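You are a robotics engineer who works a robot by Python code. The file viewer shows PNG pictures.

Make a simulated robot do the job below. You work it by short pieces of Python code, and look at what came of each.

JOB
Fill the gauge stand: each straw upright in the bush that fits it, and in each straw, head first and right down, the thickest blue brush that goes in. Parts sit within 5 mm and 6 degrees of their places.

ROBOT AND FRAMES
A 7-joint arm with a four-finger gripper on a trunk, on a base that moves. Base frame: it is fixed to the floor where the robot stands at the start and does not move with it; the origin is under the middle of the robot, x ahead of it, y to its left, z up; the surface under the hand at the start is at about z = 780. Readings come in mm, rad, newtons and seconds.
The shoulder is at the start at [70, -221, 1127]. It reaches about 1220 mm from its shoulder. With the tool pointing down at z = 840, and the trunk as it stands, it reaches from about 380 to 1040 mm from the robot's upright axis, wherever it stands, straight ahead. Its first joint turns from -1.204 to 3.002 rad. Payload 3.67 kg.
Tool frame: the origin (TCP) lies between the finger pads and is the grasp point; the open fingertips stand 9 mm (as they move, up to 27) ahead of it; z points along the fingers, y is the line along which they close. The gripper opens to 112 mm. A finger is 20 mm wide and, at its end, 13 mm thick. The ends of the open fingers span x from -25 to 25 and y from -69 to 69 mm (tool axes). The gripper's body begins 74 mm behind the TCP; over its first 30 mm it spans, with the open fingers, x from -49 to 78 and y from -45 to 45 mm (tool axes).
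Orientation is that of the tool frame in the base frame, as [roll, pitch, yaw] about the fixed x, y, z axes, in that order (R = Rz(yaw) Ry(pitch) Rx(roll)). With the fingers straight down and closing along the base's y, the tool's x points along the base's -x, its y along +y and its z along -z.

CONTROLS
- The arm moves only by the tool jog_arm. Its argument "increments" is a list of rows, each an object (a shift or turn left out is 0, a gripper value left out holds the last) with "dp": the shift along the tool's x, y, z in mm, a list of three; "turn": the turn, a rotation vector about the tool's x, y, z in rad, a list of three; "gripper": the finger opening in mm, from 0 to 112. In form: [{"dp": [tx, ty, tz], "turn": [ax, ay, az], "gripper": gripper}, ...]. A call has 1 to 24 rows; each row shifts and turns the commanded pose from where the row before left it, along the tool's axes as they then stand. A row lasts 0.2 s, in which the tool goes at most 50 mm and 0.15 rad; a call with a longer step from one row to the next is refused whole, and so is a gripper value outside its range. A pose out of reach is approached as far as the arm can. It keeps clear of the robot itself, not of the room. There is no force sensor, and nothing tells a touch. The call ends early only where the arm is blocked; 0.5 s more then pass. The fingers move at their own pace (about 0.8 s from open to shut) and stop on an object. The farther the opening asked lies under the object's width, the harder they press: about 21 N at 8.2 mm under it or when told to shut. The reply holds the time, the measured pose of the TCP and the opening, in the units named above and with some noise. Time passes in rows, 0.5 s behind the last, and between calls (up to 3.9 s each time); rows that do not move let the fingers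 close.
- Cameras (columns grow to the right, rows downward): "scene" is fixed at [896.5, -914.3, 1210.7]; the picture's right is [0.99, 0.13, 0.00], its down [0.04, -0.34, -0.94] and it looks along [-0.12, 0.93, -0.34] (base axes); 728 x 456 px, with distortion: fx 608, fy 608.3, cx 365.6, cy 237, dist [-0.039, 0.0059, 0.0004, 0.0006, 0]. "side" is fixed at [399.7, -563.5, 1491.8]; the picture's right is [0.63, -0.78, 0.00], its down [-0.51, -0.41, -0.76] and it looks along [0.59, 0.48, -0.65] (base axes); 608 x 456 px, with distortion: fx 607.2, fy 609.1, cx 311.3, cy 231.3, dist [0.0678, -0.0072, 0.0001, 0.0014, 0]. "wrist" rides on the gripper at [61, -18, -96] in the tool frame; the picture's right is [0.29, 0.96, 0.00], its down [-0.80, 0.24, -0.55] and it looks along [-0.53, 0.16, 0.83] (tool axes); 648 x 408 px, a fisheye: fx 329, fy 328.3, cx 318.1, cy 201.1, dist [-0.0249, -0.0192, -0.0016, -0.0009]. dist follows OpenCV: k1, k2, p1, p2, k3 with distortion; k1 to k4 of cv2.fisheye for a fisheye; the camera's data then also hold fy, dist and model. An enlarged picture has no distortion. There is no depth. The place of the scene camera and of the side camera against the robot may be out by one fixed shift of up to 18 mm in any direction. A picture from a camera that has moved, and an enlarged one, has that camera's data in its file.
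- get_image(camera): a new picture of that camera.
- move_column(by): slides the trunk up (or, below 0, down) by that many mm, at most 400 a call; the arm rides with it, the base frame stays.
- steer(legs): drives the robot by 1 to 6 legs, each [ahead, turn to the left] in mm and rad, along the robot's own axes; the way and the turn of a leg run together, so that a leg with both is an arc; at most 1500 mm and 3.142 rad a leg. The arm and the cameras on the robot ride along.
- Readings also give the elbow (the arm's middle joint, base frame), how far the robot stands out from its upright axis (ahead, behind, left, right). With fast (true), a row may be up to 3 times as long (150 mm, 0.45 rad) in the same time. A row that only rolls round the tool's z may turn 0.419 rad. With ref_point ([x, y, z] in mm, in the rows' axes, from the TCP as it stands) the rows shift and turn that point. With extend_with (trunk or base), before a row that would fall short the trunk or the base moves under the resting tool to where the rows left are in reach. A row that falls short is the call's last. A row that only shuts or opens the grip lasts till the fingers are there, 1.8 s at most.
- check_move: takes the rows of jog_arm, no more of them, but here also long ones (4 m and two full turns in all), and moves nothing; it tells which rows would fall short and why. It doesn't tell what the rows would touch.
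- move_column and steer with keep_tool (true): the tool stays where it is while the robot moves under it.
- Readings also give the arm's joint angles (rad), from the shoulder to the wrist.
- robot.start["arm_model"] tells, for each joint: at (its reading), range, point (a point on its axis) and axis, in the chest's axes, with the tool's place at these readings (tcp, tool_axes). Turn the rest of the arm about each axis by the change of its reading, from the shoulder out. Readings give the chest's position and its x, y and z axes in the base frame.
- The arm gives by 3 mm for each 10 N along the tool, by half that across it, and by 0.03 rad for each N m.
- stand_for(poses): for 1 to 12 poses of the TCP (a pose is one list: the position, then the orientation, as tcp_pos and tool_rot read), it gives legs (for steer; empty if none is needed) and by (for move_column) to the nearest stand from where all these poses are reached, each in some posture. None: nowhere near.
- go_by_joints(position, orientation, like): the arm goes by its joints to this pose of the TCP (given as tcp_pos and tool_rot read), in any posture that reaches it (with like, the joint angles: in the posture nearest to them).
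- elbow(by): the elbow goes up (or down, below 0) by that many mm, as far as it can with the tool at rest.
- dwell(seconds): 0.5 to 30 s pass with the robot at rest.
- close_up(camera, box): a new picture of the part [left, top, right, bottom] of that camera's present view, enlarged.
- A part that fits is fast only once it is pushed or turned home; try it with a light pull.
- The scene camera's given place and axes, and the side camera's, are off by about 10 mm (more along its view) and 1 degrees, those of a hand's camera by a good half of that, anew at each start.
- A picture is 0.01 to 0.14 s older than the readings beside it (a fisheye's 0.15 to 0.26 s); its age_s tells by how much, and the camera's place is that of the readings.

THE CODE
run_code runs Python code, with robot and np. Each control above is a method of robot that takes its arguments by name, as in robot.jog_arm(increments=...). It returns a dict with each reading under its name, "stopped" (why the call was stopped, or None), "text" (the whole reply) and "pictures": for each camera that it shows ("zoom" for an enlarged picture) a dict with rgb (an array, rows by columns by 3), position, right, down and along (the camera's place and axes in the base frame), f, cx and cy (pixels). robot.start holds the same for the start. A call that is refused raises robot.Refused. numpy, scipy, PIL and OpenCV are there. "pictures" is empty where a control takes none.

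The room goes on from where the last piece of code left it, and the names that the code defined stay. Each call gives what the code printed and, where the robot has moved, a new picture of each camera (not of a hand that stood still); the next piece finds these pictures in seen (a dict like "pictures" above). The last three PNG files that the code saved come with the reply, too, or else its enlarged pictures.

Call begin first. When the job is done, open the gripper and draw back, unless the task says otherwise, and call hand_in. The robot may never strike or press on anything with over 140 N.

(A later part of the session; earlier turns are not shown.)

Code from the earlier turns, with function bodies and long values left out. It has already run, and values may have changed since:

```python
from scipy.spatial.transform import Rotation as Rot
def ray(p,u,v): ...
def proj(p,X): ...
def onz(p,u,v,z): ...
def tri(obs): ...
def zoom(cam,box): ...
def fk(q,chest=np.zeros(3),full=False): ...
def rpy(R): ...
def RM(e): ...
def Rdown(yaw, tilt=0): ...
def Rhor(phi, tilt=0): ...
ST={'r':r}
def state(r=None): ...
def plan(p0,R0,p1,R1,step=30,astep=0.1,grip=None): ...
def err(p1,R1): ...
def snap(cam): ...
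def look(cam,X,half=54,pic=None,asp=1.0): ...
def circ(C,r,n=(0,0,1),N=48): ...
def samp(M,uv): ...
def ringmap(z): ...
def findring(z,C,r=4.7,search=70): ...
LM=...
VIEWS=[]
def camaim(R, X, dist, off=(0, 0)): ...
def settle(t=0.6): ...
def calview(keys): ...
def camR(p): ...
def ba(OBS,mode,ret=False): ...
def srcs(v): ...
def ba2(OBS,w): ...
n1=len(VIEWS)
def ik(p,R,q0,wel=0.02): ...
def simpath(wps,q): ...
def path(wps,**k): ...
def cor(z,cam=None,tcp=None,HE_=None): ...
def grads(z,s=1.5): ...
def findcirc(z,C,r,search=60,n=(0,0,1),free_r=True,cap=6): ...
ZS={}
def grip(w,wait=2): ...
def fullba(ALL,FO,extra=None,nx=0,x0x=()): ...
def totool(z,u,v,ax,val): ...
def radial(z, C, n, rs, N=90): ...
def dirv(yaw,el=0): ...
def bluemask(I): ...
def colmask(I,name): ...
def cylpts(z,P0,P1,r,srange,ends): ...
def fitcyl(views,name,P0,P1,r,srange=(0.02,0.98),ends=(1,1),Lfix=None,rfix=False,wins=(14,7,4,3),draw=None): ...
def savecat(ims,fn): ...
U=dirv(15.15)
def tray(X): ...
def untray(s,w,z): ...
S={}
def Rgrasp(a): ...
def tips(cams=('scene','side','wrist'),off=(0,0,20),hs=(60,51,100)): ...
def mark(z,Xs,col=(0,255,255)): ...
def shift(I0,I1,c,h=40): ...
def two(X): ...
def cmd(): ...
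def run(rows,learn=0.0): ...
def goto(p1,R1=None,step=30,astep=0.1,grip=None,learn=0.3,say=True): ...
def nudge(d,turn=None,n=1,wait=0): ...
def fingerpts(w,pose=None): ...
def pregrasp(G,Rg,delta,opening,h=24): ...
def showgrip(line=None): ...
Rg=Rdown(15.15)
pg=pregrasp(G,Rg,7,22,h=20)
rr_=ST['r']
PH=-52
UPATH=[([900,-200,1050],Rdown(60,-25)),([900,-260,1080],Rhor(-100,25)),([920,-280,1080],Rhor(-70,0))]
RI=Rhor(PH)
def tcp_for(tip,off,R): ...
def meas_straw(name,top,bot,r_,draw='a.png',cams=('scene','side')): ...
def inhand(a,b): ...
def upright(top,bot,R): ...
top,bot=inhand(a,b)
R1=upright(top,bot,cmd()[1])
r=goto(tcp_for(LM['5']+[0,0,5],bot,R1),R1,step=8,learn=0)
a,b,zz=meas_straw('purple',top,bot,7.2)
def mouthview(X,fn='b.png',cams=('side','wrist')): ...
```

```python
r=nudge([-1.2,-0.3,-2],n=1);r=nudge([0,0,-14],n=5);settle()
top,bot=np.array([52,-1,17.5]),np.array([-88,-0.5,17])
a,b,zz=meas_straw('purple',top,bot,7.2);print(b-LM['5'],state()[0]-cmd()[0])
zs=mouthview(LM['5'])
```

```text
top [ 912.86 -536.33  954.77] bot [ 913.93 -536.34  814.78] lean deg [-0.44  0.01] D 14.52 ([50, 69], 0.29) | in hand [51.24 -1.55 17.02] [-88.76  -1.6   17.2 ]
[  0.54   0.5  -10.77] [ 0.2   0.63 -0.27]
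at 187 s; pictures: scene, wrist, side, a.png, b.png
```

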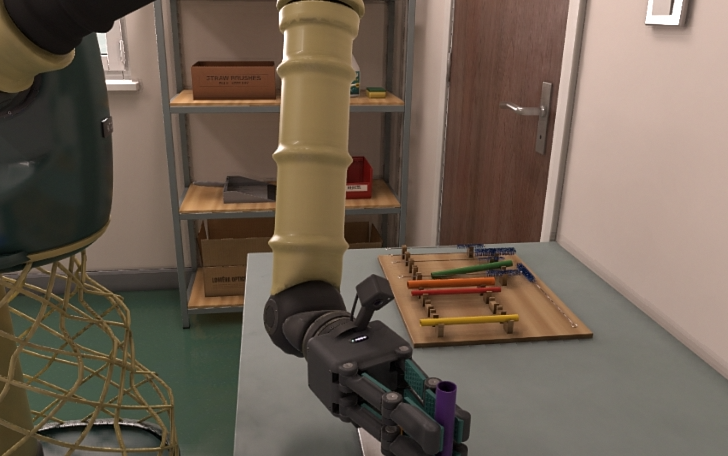

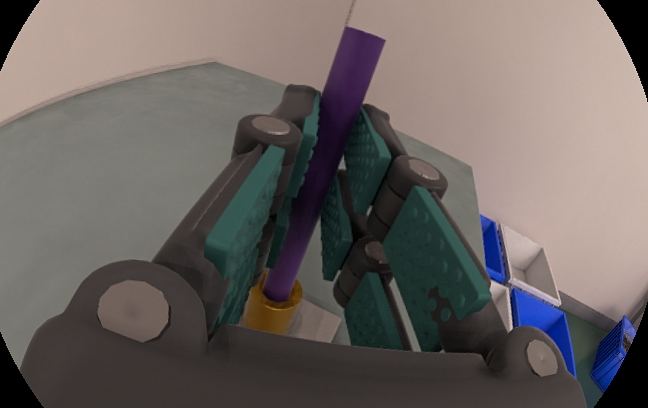

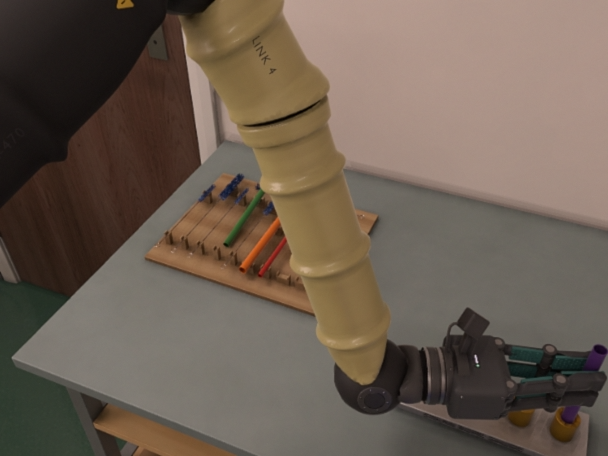

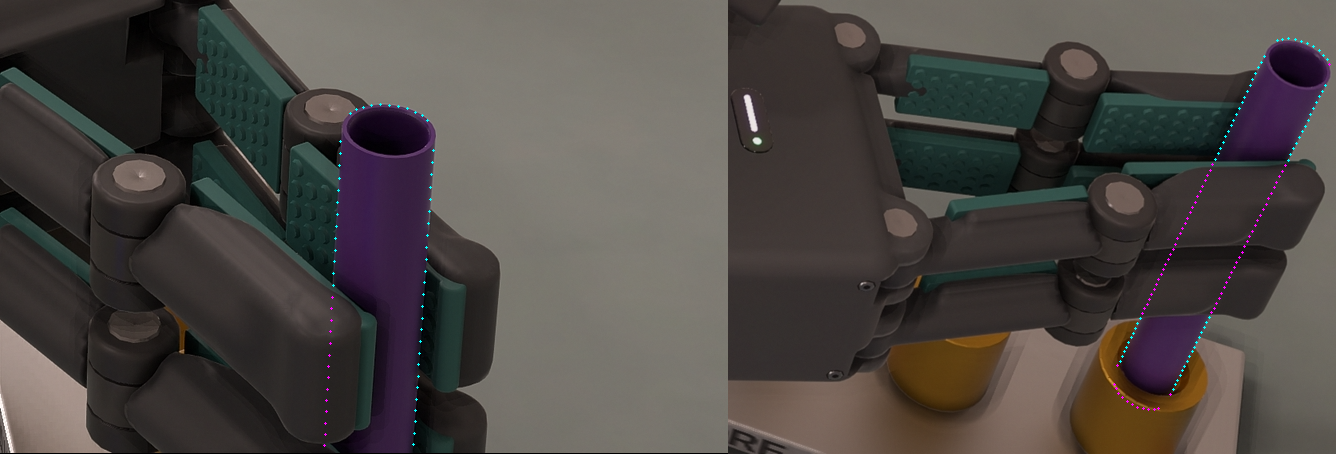

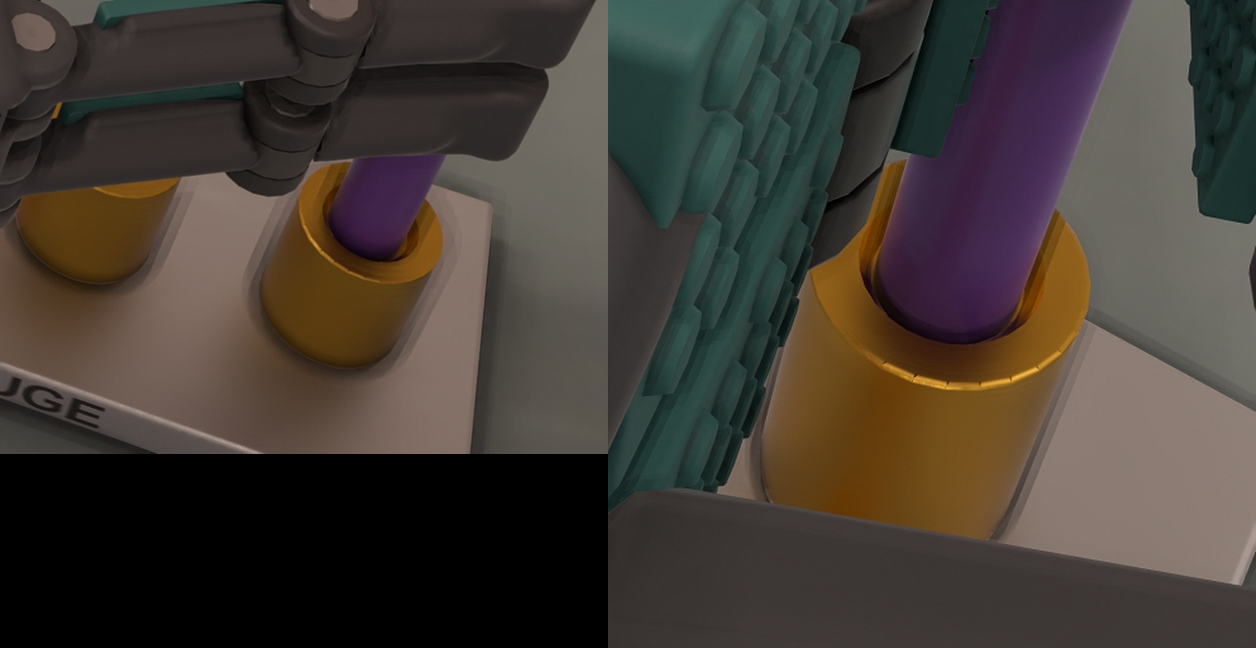

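```python
print('plate corner',tri([(cor(ZS['123']),410,121),(cor(VIEWS[n1+3]['z']['5']),0,0)])[1] if 0 else '', tri([(cor(zs[0]),491,204),(cor(VIEWS[n1]['z']['5']),216,456),(cor(VIEWS[n1+3]['z']['5']),388,575)]))
r=nudge([0,0,-17],n=6);settle()
a,b,zz=meas_straw('purple',top,bot,7.2);print(b-LM['5'],state()[0]-cmd()[0])
r=grip(26,4);settle()
p,R=cmd()
zz=[look('scene',a,60,None,0.63),look('side',(a+b)/2,62,None,0.75)];savecat(zz,'b.png')
```

```text
plate corner  (array([ 956.93, -554.32,  796.83]), [0.6, 0.9, 0.4])
top [ 912.43 -537.06  938.24] bot [ 914.16 -536.7   798.25] lean deg [-0.71 -0.14] D 14.56 ([43, 52], 0.27) | in hand [51.71 -0.77 17.33] [-88.29  -1.56  17.63]
[  0.77   0.14 -27.29] [0.5  0.43 1.33]
at 191 s; pictures: scene, wrist, side, a.png, b.png
```

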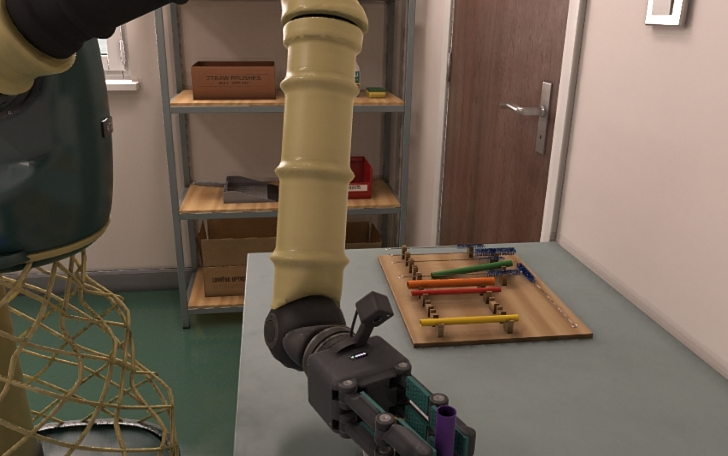

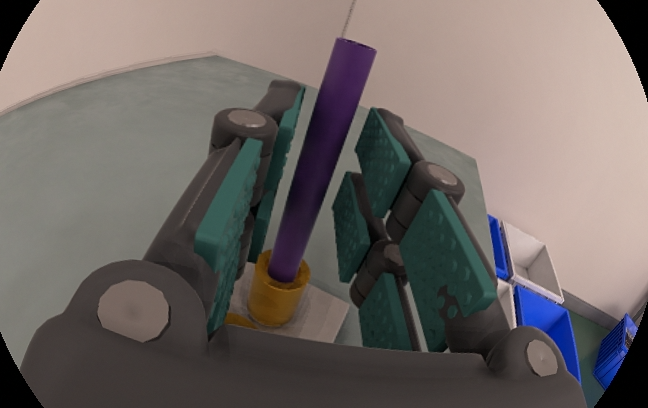

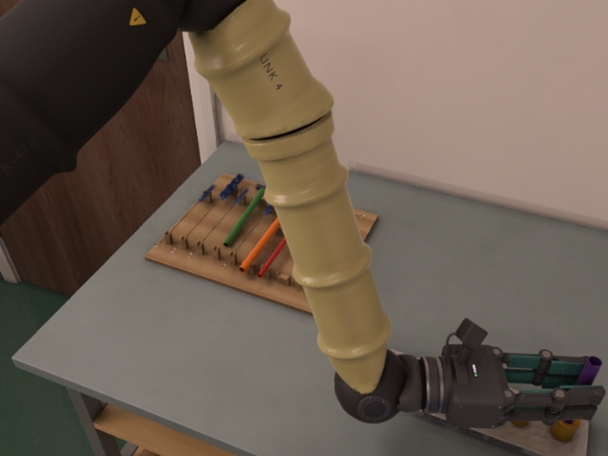

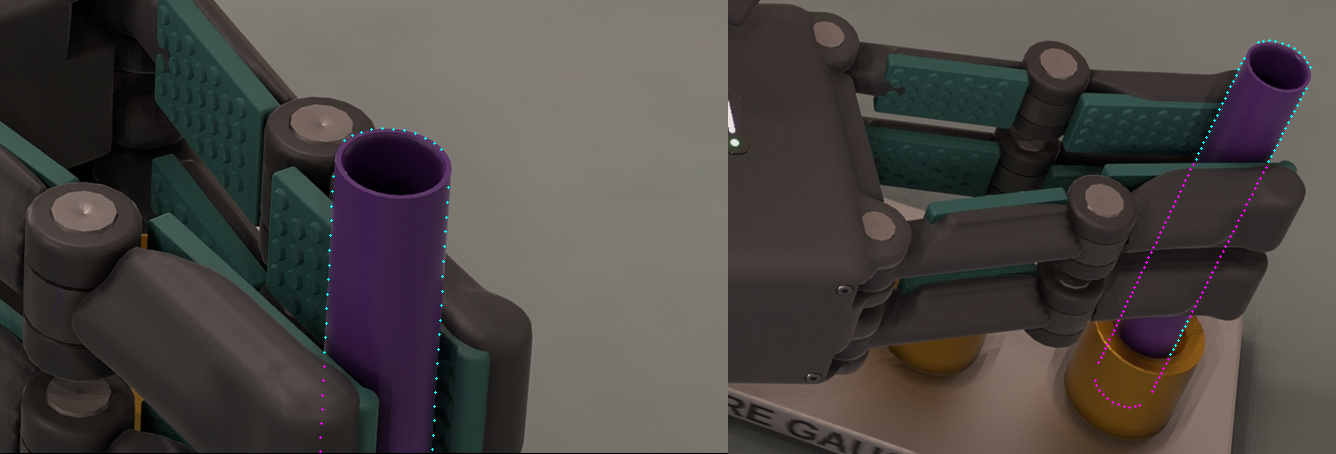

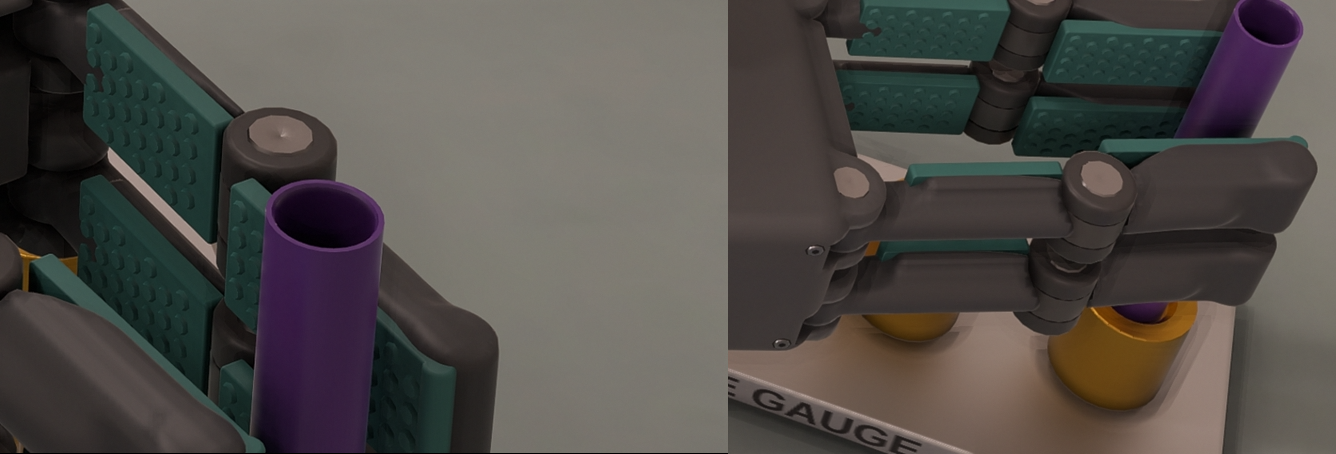

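```python
def meas_line(name,A,B,r_,draw='a.png',cams=('scene','side'),**kw):
    zz=[]
    for c in cams:
        pic=snap(c);uv=proj(cor(pic,c),[A,B]);Hh,Ww=pic['rgb'].shape[:2];asp=Hh/Ww
        uv=np.clip(uv,0,[Ww,Hh]);half=max(Ww/12,(np.ptp(uv[:,1])/2+14)/asp,np.ptp(uv[:,0])/2+14)
        cu,cv_=uv.mean(0);cu=np.clip(cu,half,Ww-half);cv_=np.clip(cv_,half*asp,Hh-half*asp)
        z=zoom(c,[round(cu-half),round(cv_-half*asp),round(cu+half),round(cv_+half*asp)]);z['cam']=c;zz.append(z)
    a,b,rr,info=fitcyl([cor(z) for z in zz],name,np.array(A,float),np.array(B,float),r_,Lfix=140,draw=draw,**kw)
    print(name,'top',a,'bot',b,'lean deg',np.degrees((a-b)[:2]/140),'D',round(2*rr,2),info)
    return a,b,zz
def retreat():
    p,R=cmd();goto(p+R@[0,0,-28]+[0,0,8],R,step=10,learn=0,say=False);p,R=cmd();goto(p+R@[0,0,-20]+[0,0,40],R,step=20,say=False)
    p,R=cmd();return goto([p[0],p[1]+15,max(p[2],1060)],R,say=False)
retreat();r=path(UPATH[::-1],say=False)
STR={}
a,b,zz=meas_line('purple',LM['5']+[0,0,110],LM['5']-[0,0,30],7.2,srange=(0.02,0.7),ends=(1,0));STR['purple']=(a,b)
Rg=Rdown(15.15);G=untray(51,61.7,807)
r=goto(G+[0,0,110],Rg)
pg=pregrasp(G,Rg,7,20,h=20)
zz=tips(off=(0,0,28));w_=ST['r']['grip_width'];savecat([mark(zz[1],fingerpts(w_)),mark(zz[2],np.vstack([fingerpts(w_),G+np.outer(np.arange(-50,91,10),U)]))],'b.png')
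```

```text
purple top [ 914.24 -536.5   933.64] bot [ 913.08 -536.65  793.64] lean deg [0.47 0.06] D 14.38 ([59, 131], 0.23)
at [911.9 -32.8 918. ] err [-0.8   1.08 -1.  ] [0.49 0.07 0.05] g 25.6 q [ 2.45  0.16  0.04  1.81 -0.27 -0.66  0.14]
at [909.2 -32.9 856.4] err [1.9  1.18 1.1 ] [-0.11 -0.15  0.1 ] g 19.4 q [ 2.36  0.16  0.04  1.81 -0.27 -0.57  0.15]
at [911.9 -31.2 846.1] err [-0.8  -0.52 -0.6 ] [-0.11 -0.15  0.1 ] g 19.4 q [ 2.34  0.16  0.04  1.8  -0.27 -0.55  0.15]
at 205 s; pictures: scene, wrist, side, a.png, b.png
```

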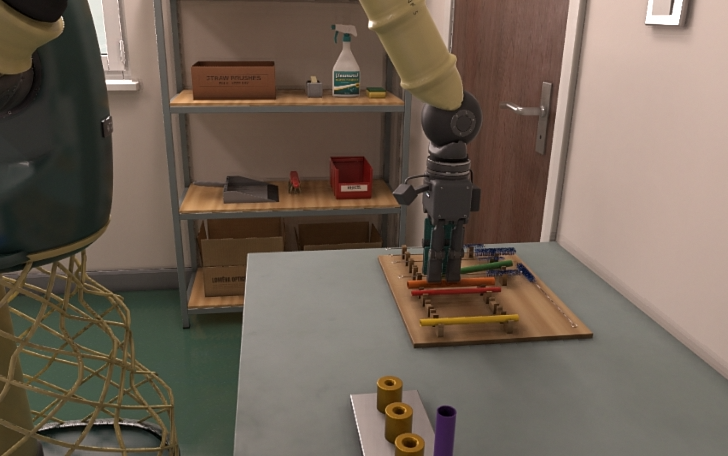

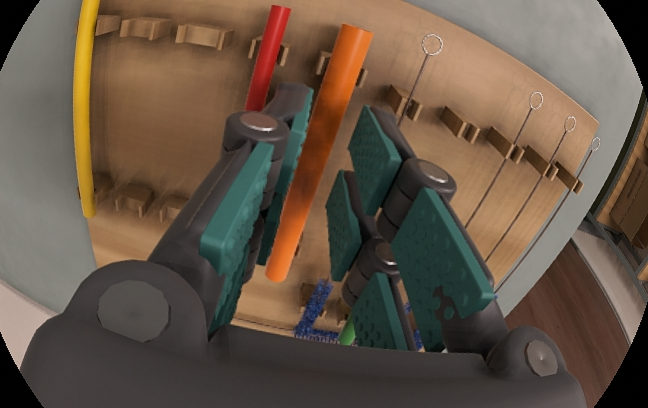

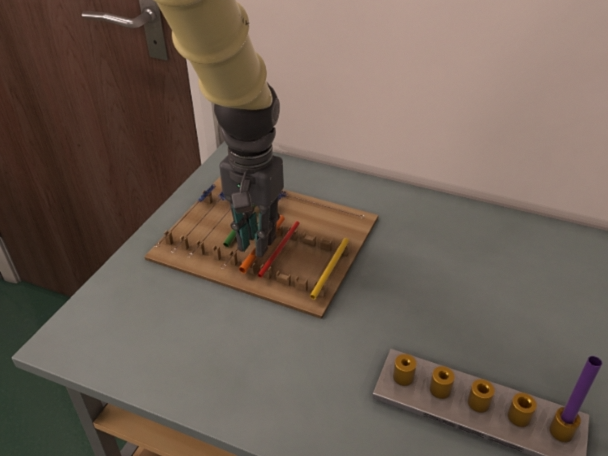

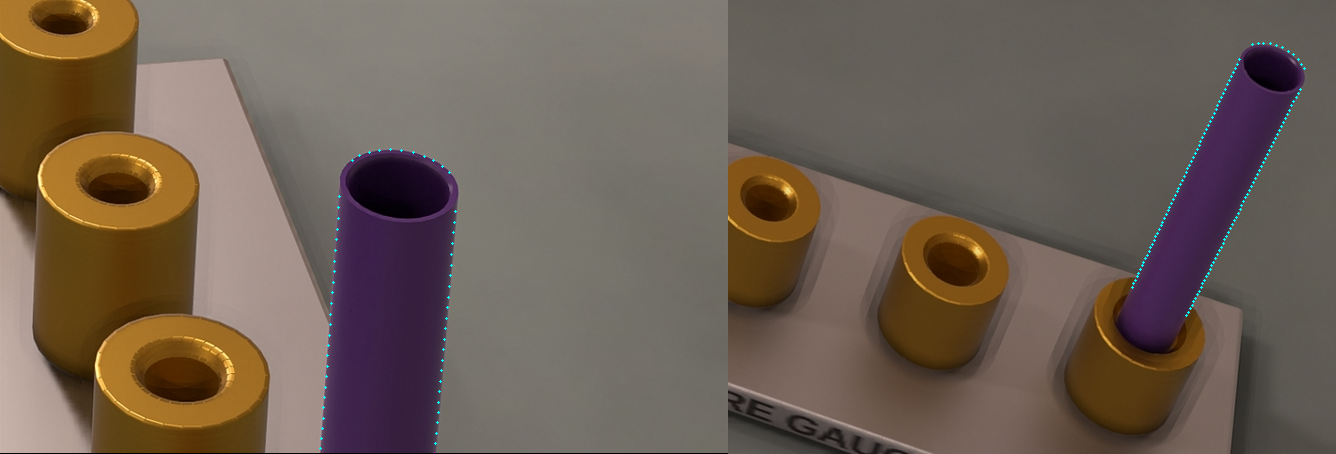

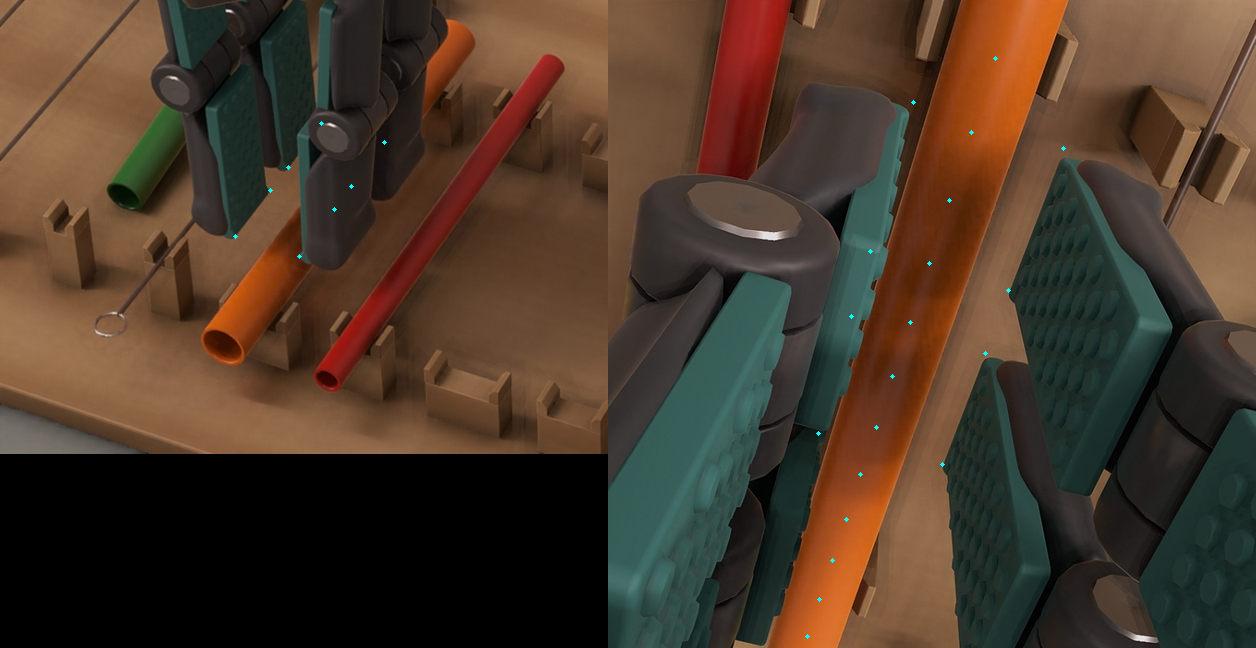

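```python
def lift_and_hover(name,k,D,top,bot,pg,Rg,squeeze=4.5):
    r=goto(pg,Rg,step=5,learn=0);r=grip(D-squeeze,3);print('grip',r['grip_width'])
    assert abs(r['grip_width']-D)<2
    r=goto(pg+[0,0,25],Rg,step=8,learn=0,say=False);r=goto([900,min(pg[1],-60),1000],Rdown(15.15),step=25,say=False)
    r=path(UPATH,say=False)
    r=goto(tcp_for(LM[k]+[0,0,140],bot,RI),RI,say=False);r=goto(tcp_for(LM[k]+[0,0,60],bot,RI),RI,step=20);settle()
    a,b,zz=meas_straw(name,top,bot,D/2,draw='a.png')
    top,bot=inhand(a,b);R1=upright(top,bot,cmd()[1])
    r=goto(tcp_for(LM[k]+[0,0,30],bot,R1),R1,step=15,learn=0,say=False)
    r=goto(tcp_for(LM[k]+[0,0,5],bot,R1),R1,step=8,learn=0);settle()
    a,b,zz=meas_straw(name,top,bot,D/2,draw='b.png');print('end - bush',b-LM[k])
    mouthview(LM[k],'c.png')
    return a,b
a,b=lift_and_hover('orange','4',12.3,np.array([51,0,18.]),np.array([-89,0,18.]),pg,Rg)
```

```text
at [910.9 -31.9 826.7] err [ 0.2   0.18 -1.2 ] [-0.11 -0.15  0.1 ] g 19.4 q [ 2.31  0.16  0.04  1.8  -0.27 -0.53  0.15]
grip 12.7
at [ 888.6 -474.8  974.9] err [ 0.01  0.18 -0.37] [-0.04  0.03  0.05] g 12.7 q [ 2.24  0.13 -0.53  2.14 -2.4  -1.24  0.16]
top [ 900.41 -487.44 1025.98] bot [ 899.65 -487.28  886.  ] lean deg [ 0.31 -0.07] D 12.75 ([118, 85], 0.26) | in hand [51.34 -1.46 17.32] [-88.64  -0.92  16.73]
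at [ 886.6 -476.3  918.7] err [1.57 0.2  0.39] [-0.21  0.16  0.03] g 12.7 q [ 2.13  0.16 -0.49  2.1  -2.38 -1.3   0.21]
top [ 899.35 -489.7   970.16] bot [ 899.55 -489.55  830.16] lean deg [-0.08 -0.06] D 12.82 ([86, 70], 0.45) | in hand [50.99 -0.63 17.82] [-89.01  -0.35  17.23]
end - bush [-0.14 -0.75  4.63]
at 224 s; pictures: scene, wrist, side, a.png, b.png, c.png
```

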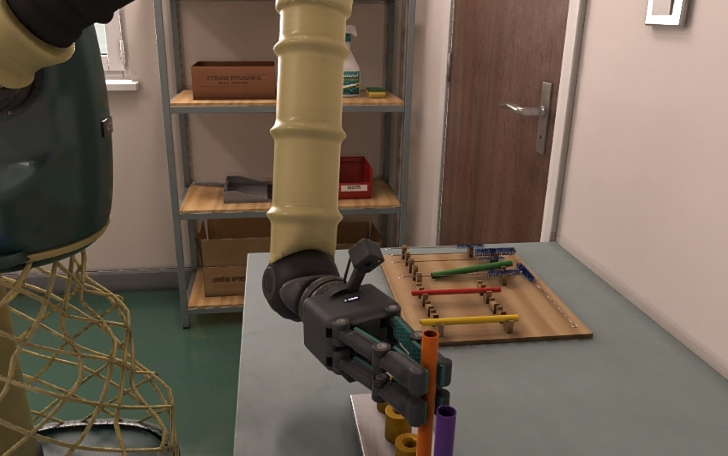

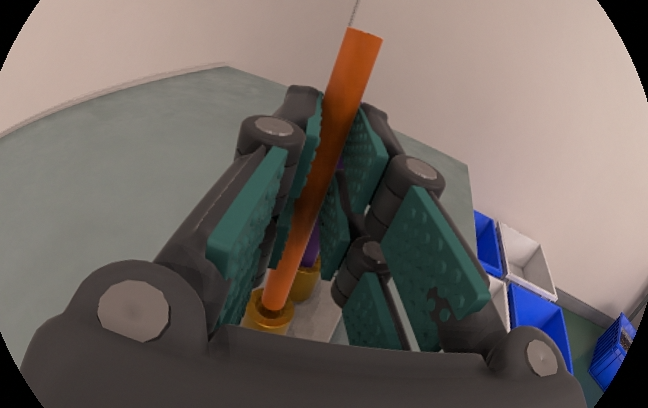

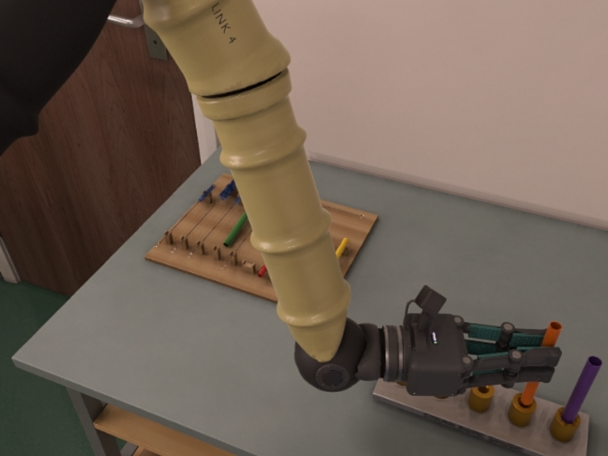

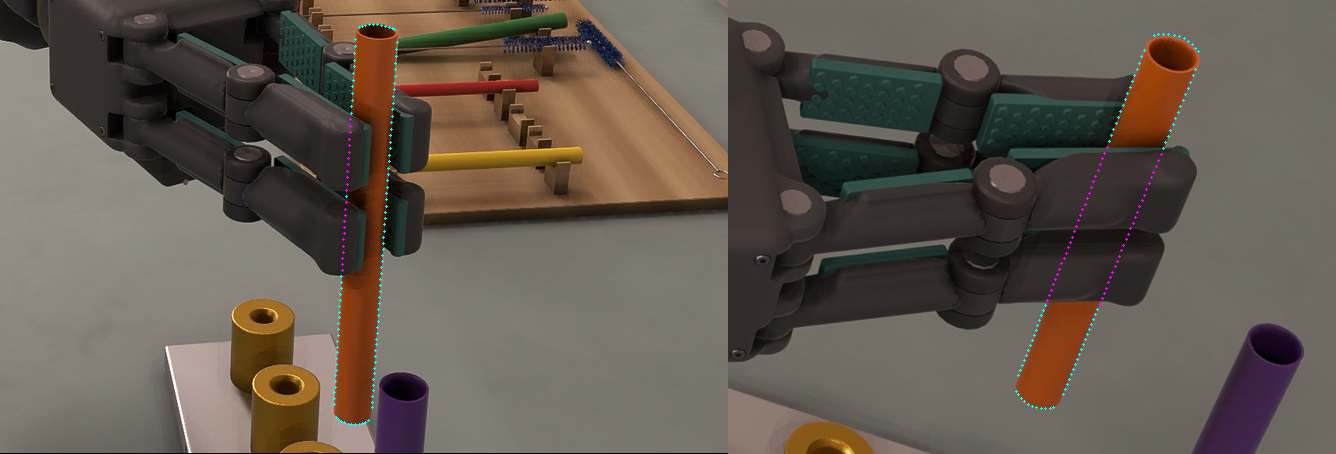

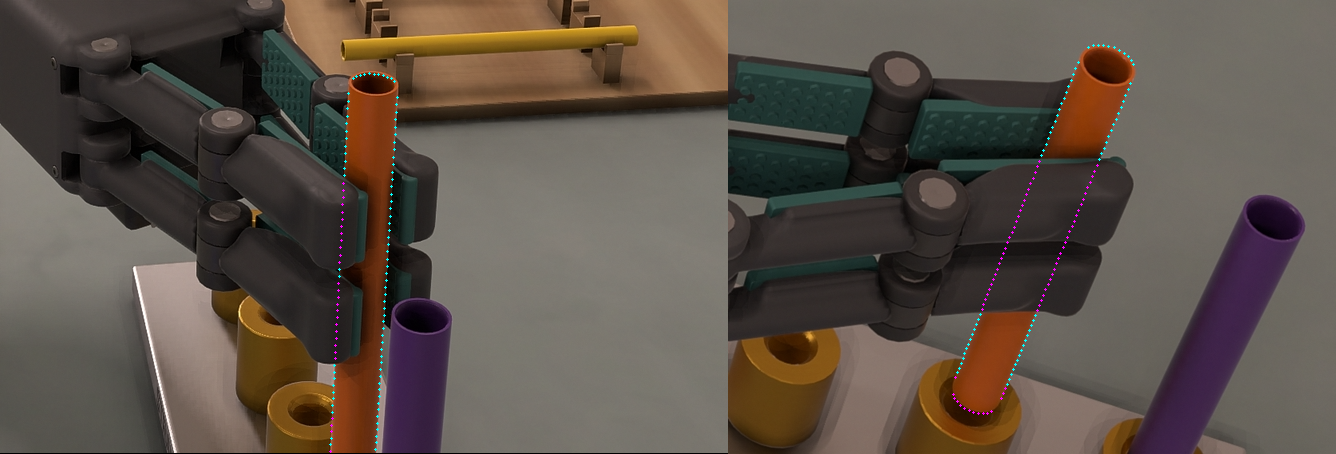

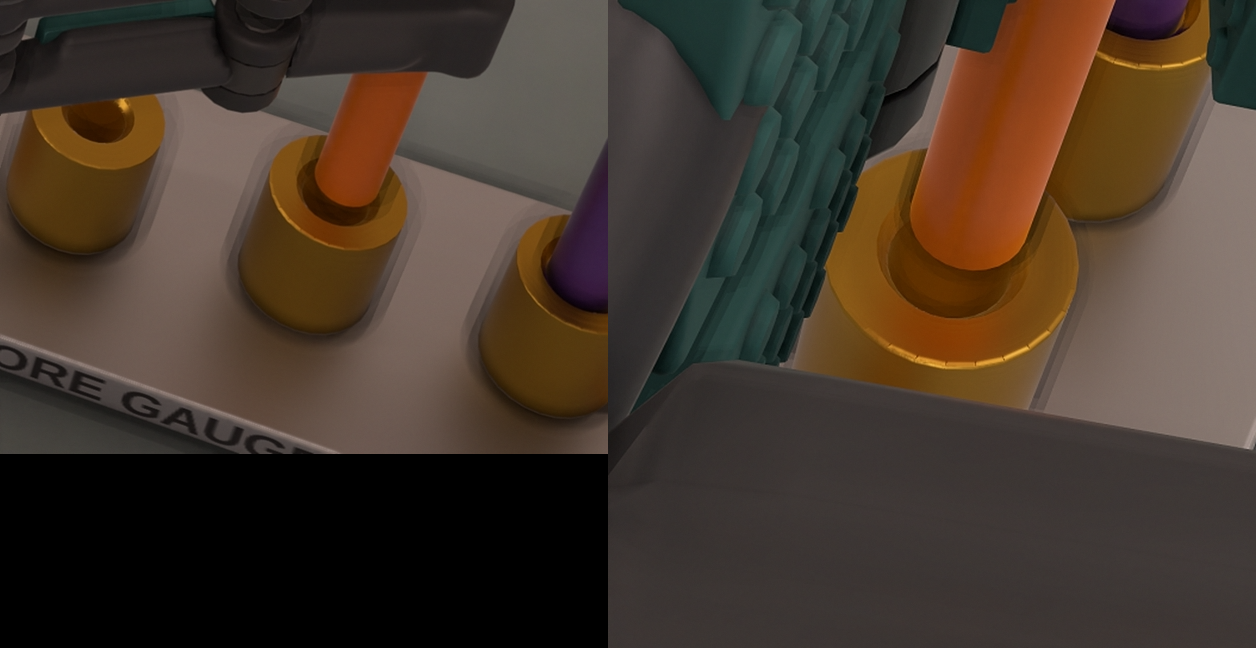

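```python
def insert_straw(name,k,D,a,b,depth=29):
    top,bot=inhand(a,b);e=b-LM[k]
    nudge([-0.85*e[0],-0.85*e[1],-(e[2]-3)],n=1);nudge([0,0,-12],n=5);settle()
    a,b,zz=meas_straw(name,top,bot,D/2,draw='a.png');t2,b2=inhand(a,b);print('slip',t2-top,b-LM[k])
    assert abs((t2-top)[0])<2.2 and (b-LM[k])[2]<-6
    nudge([0,0,-(depth+(b-LM[k])[2])],n=7);settle()
    a,b,zz=meas_straw(name,top,bot,D/2,draw=None);print(b-LM[k],state()[0]-cmd()[0])
    grip(D+12,4);retreat();path(UPATH[::-1],say=False)
    a,b,zz=meas_line(name,LM[k]+[0,0,108],LM[k]-[0,0,32],D/2,srange=(0.02,0.7),ends=(1,0));STR[name]=(a,b)
insert_straw('orange','4',12.8,a,b)
a,b,_=S['green'];ax=(b-a)/np.linalg.norm(b-a);Rg=Rgrasp(ax);G=a+52*ax;print(G,tray(G),'lowest finger corner z',(G+Rg@[25,0,5.5])[2])
r=goto(G+[0,0,120],Rg)
pg=pregrasp(G,Rg,5.0,20,h=22)
zz=tips(off=(0,0,28));w_=ST['r']['grip_width'];savecat([mark(zz[0],fingerpts(w_)),mark(zz[1],fingerpts(w_)),mark(zz[2],np.vstack([fingerpts(w_),G+np.outer(np.arange(-50,91,10),ax)]))],'b.png')
```

```text
top [ 899.28 -488.46  957.59] bot [ 899.51 -488.23  817.59] lean deg [-0.09 -0.09] D 12.88 ([73, 61], 0.31) | in hand [52.05 -0.86 17.22] [-87.95  -0.64  16.59]
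slip [ 1.06 -0.23 -0.6 ] [-0.19  0.57 -7.95]
top [ 899.64 -489.28  936.07] bot [ 900.3  -488.6   796.07] lean deg [-0.27 -0.28] D 12.86 ([61, 46], 0.25) | in hand [51.58 -0.64 18.09] [-88.42  -1.04  17.37]
[  0.6    0.2  -29.46] [ 0.31 -1.24  0.09]
orange top [ 900.76 -488.57  933.18] bot [ 899.72 -488.76  793.18] lean deg [0.43 0.08] D 12.76 ([109, 127], 0.24)
[947.31  43.14 798.44] [105.51 124.49 798.44] lowest finger corner z 789.9170388896817
at [948.3  41.9 918.2] err [-0.99  1.24  0.24] [0.06 0.13 0.38] g 25.2 q [ 2.41  0.09  0.11  1.74 -0.27 -0.56  0.24]
at [940.   41.1 851.6] err [0.86 0.27 0.93] [ 0.12 -0.09 -0.25] g 20.0 q [ 2.32  0.07  0.1   1.75 -0.28 -0.46  0.24]
at [943.5  42.3 840.5] err [-1.22 -0.54  0.12] [ 0.12 -0.09 -0.13] g 20.0 q [ 2.3   0.07  0.09  1.74 -0.28 -0.45  0.24]
at 244 s; pictures: scene, wrist, side, a.png, b.png
```

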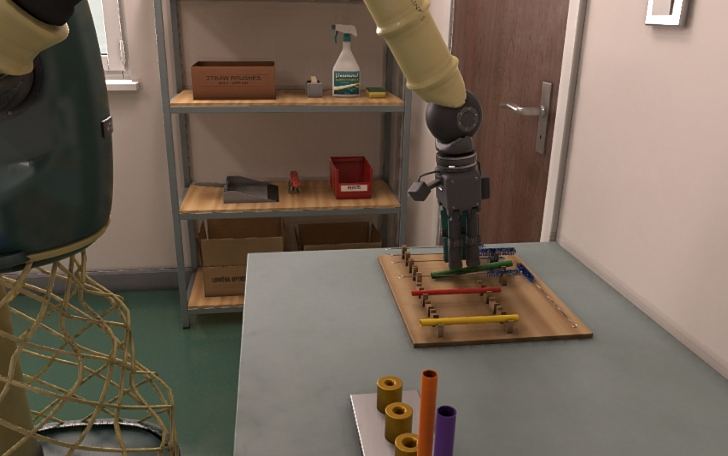

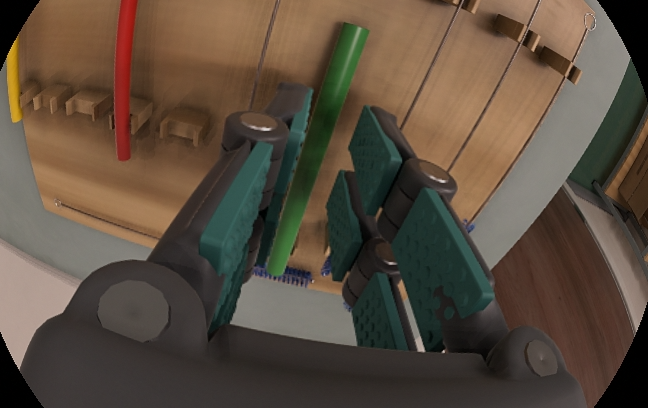

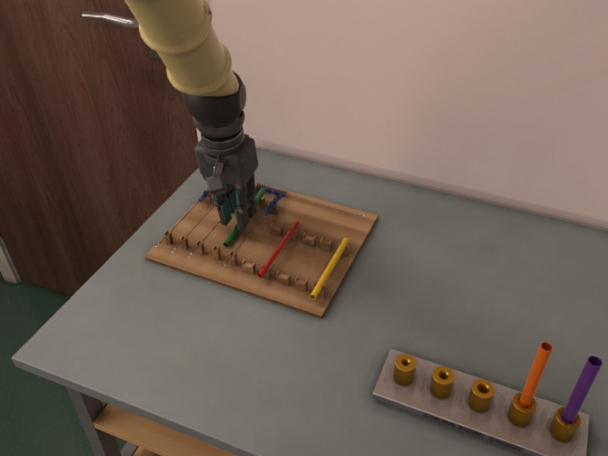

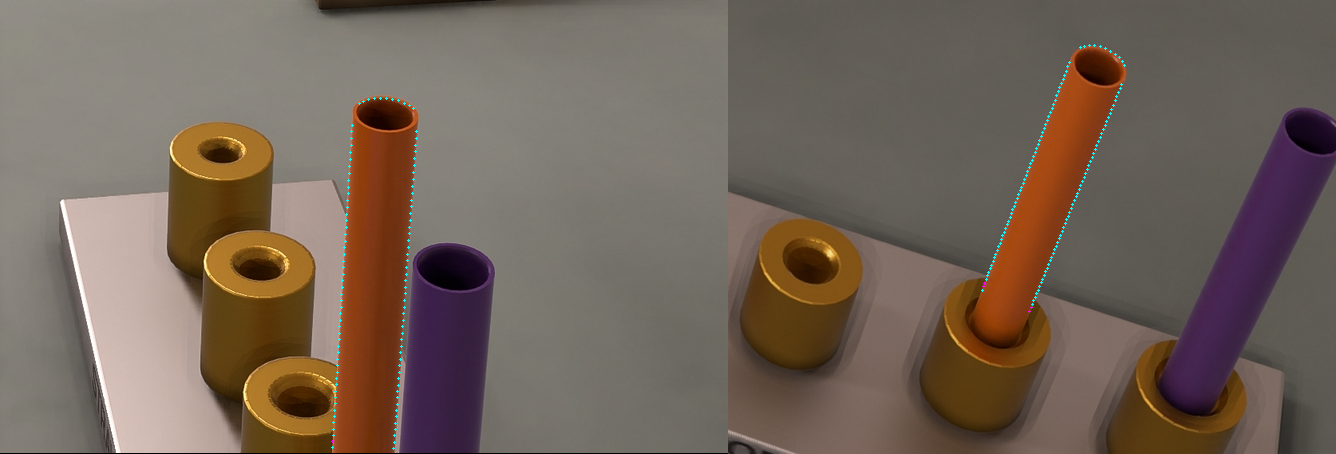

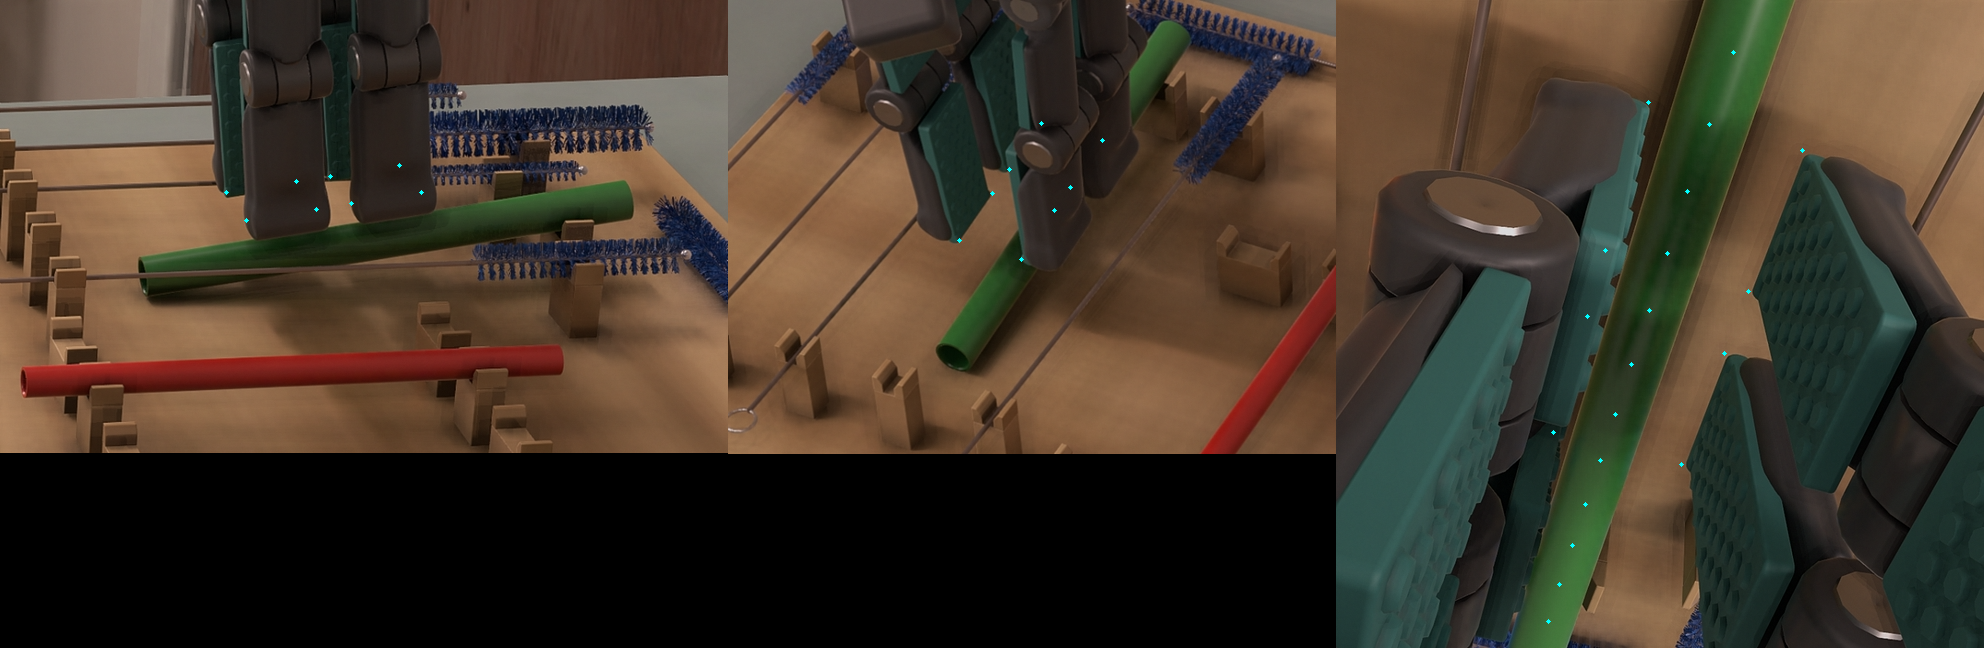

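```python
a,b=lift_and_hover('green','3',11.2,np.array([52,0,20.]),np.array([-88,0,20.]),pg,Rg)
```

```text
at [946.3  43.6 819.1] err [-1.42 -1.13 -0.31] [ 0.01 -0.18  0.37] g 20.0 q [ 2.26  0.07  0.09  1.73 -0.27 -0.43  0.25]
grip 10.7
at [ 872.7 -424.7  973.2] err [ 0.99 -0.31  0.34] [0.05 0.15 0.17] g 10.7 q [ 2.24  0.06 -0.46  2.2  -2.32 -1.28  0.16]
top [ 885.71 -438.11 1026.17] bot [ 885.16 -438.39  886.19] lean deg [0.22 0.11] D 11.1 ([119, 86], 0.27) | in hand [52.72 -1.62 18.01] [-87.26  -0.96  17.8 ]
at [ 873.8 -428.   919. ] err [ 0.09  0.52 -1.23] [ 0.16 -0.19 -0.11] g 10.7 q [ 2.13  0.09 -0.43  2.15 -2.31 -1.33  0.21]
top [ 886.23 -441.34  970.61] bot [ 885.77 -441.63  830.63] lean deg [0.19 0.12] D 11.05 ([119, 85], 0.26) | in hand [52.81 -1.46 18.61] [-87.17  -0.25  18.34]
end - bush [-0.23 -0.86  5.09]
at 262 s; pictures: scene, wrist, side, a.png, b.png, c.png
```

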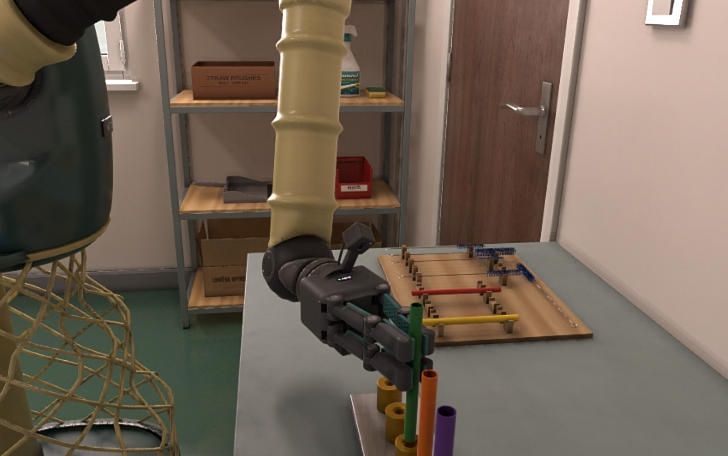

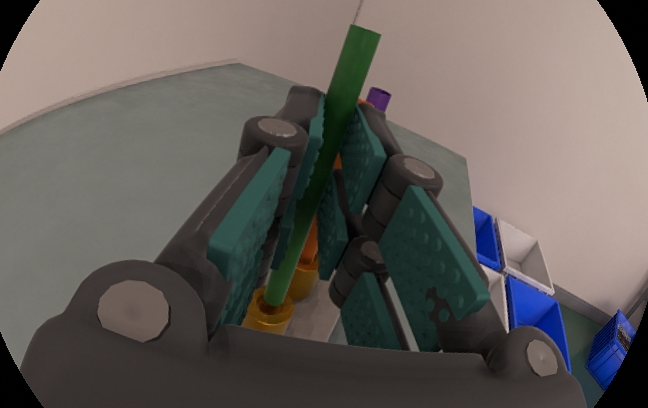

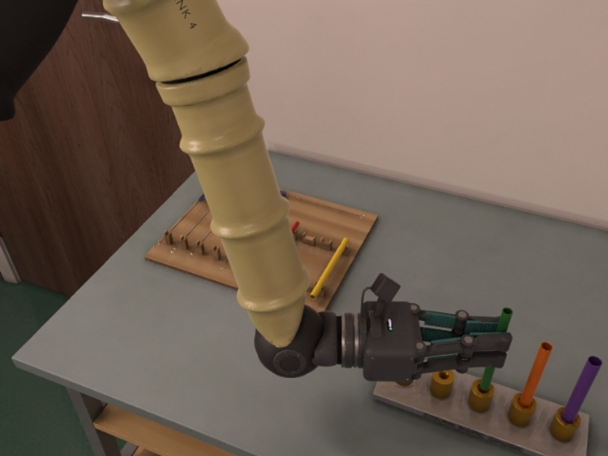

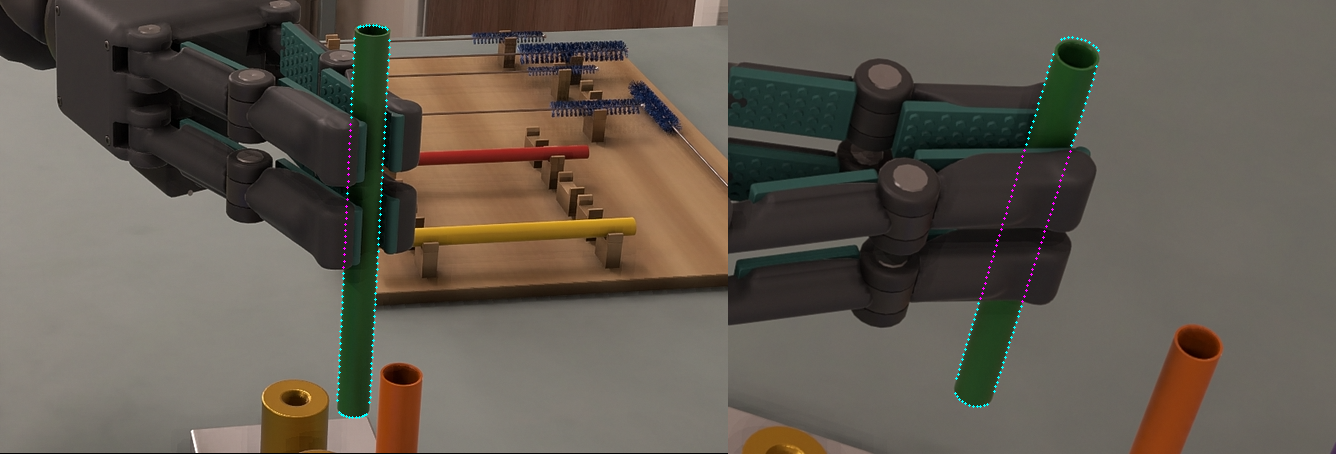

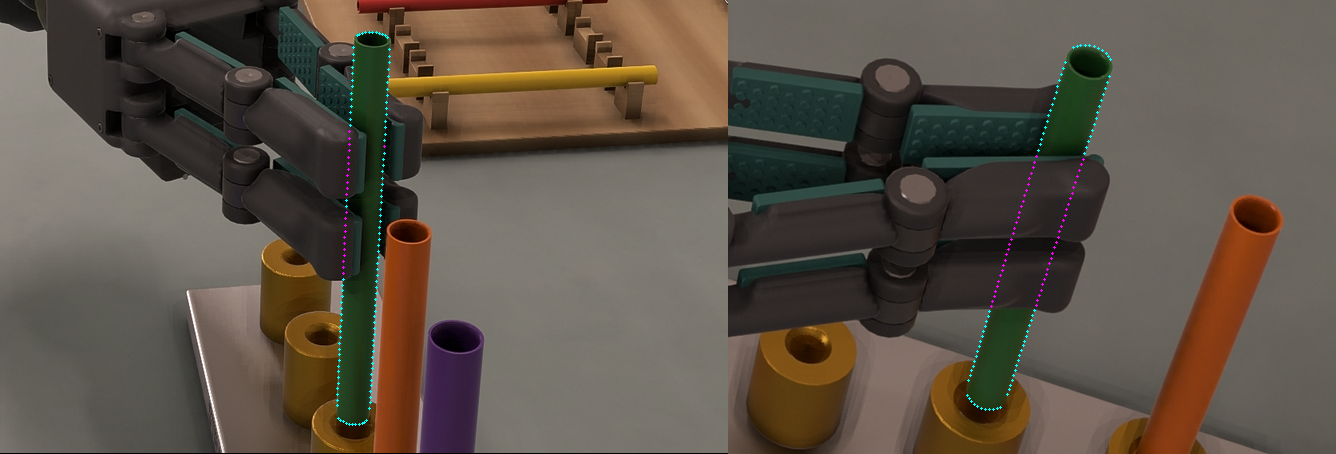

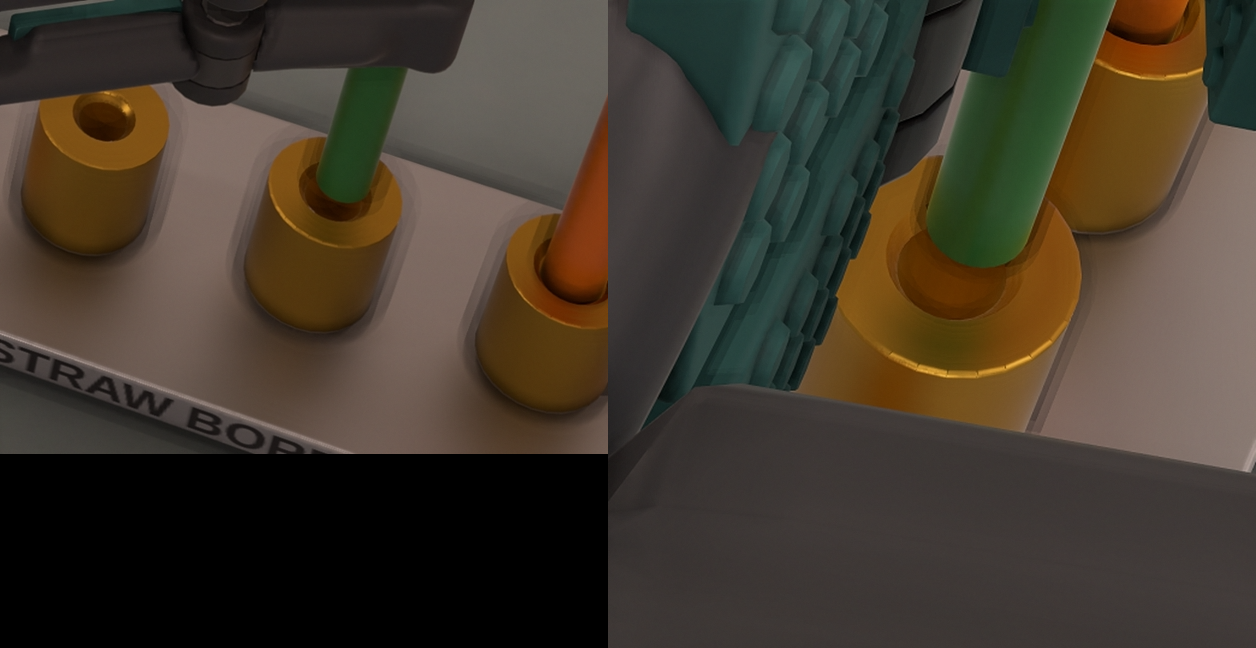

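```python
insert_straw('green','3',11.1,a,b)
r=goto([800,-60,1020],Rdown(15.15))
a,b,zz=meas_line('yellow',untray(-8,-62.3,806),untray(132,-62.3,806),4.7,draw=None);print(tray(a),tray(b))
ax=(b-a)/140;Rg=Rdown(np.degrees(np.arctan2(ax[1],ax[0])));sg=51-tray(a)[0];G=a+sg*ax;print(sg)
r=goto(G+[0,0,110],Rg)
pg=pregrasp(G,Rg,7,19,h=20)
zz=tips(off=(0,0,28));w_=ST['r']['grip_width'];savecat([mark(zz[0],fingerpts(w_)),mark(zz[1],fingerpts(w_)),mark(zz[2],np.vstack([fingerpts(w_),G+np.outer(np.arange(-50,91,10),ax)]))],'b.png')
```

```text
top [ 886.6  -440.99  955.84] bot [ 885.97 -441.23  815.84] lean deg [0.26 0.1 ] D 11.08 ([103, 74], 0.45) | in hand [52.13 -1.36 19.01] [-87.87  -0.05  18.6 ]
slip [-0.68  0.1   0.4 ] [-0.03 -0.46 -9.7 ]
top [ 887.21 -440.55  936.19] bot [ 886.12 -440.24  796.2 ] lean deg [ 0.45 -0.13] D 11.16 ([85, 56], 0.47) | in hand [51.77 -2.11 19.04] [-88.21  -0.77  17.91]
[  0.12   0.53 -29.34] [ 1.72  0.45 -0.48]
green top [ 886.86 -440.6   933.39] bot [ 886.09 -440.62  793.39] lean deg [0.32 0.01] D 11.0 ([131, 131], 0.23)
at [ 800.8  -60.1 1017.6] err [-0.8  0.1  2.4] [ 0.1  -0.03  0.05] g 22.5 q [ 2.75  0.19  0.03  2.07 -0.3  -0.7   0.19]
yellow top [ 886.04 -166.8   807.08] bot [1021.08 -129.86  806.17] lean deg [-55.27 -15.12] D 9.64 ([134, 142], 0.24)
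[ -8.49 -62.14 807.08] [131.51 -61.77 806.17]
59.494266361352466
at [ 942.9 -152.8  917.4] err [ 0.53  1.7  -0.71] [0.09 0.02 0.03] g 22.5 q [ 2.46  0.34 -0.04  1.75 -0.37 -0.7   0.04]
at [ 943.2 -152.7  858.3] err [ 0.23  1.6  -1.11] [0.09 0.02 0.03] g 18.4 q [ 2.37  0.34 -0.03  1.75 -0.39 -0.62  0.05]
at [ 942.8 -153.7  844.2] err [0.63 2.6  0.99] [0.09 0.02 0.03] g 18.4 q [ 2.35  0.34 -0.03  1.75 -0.39 -0.6   0.05]
at 286 s; pictures: scene, wrist, side, a.png, b.png
```

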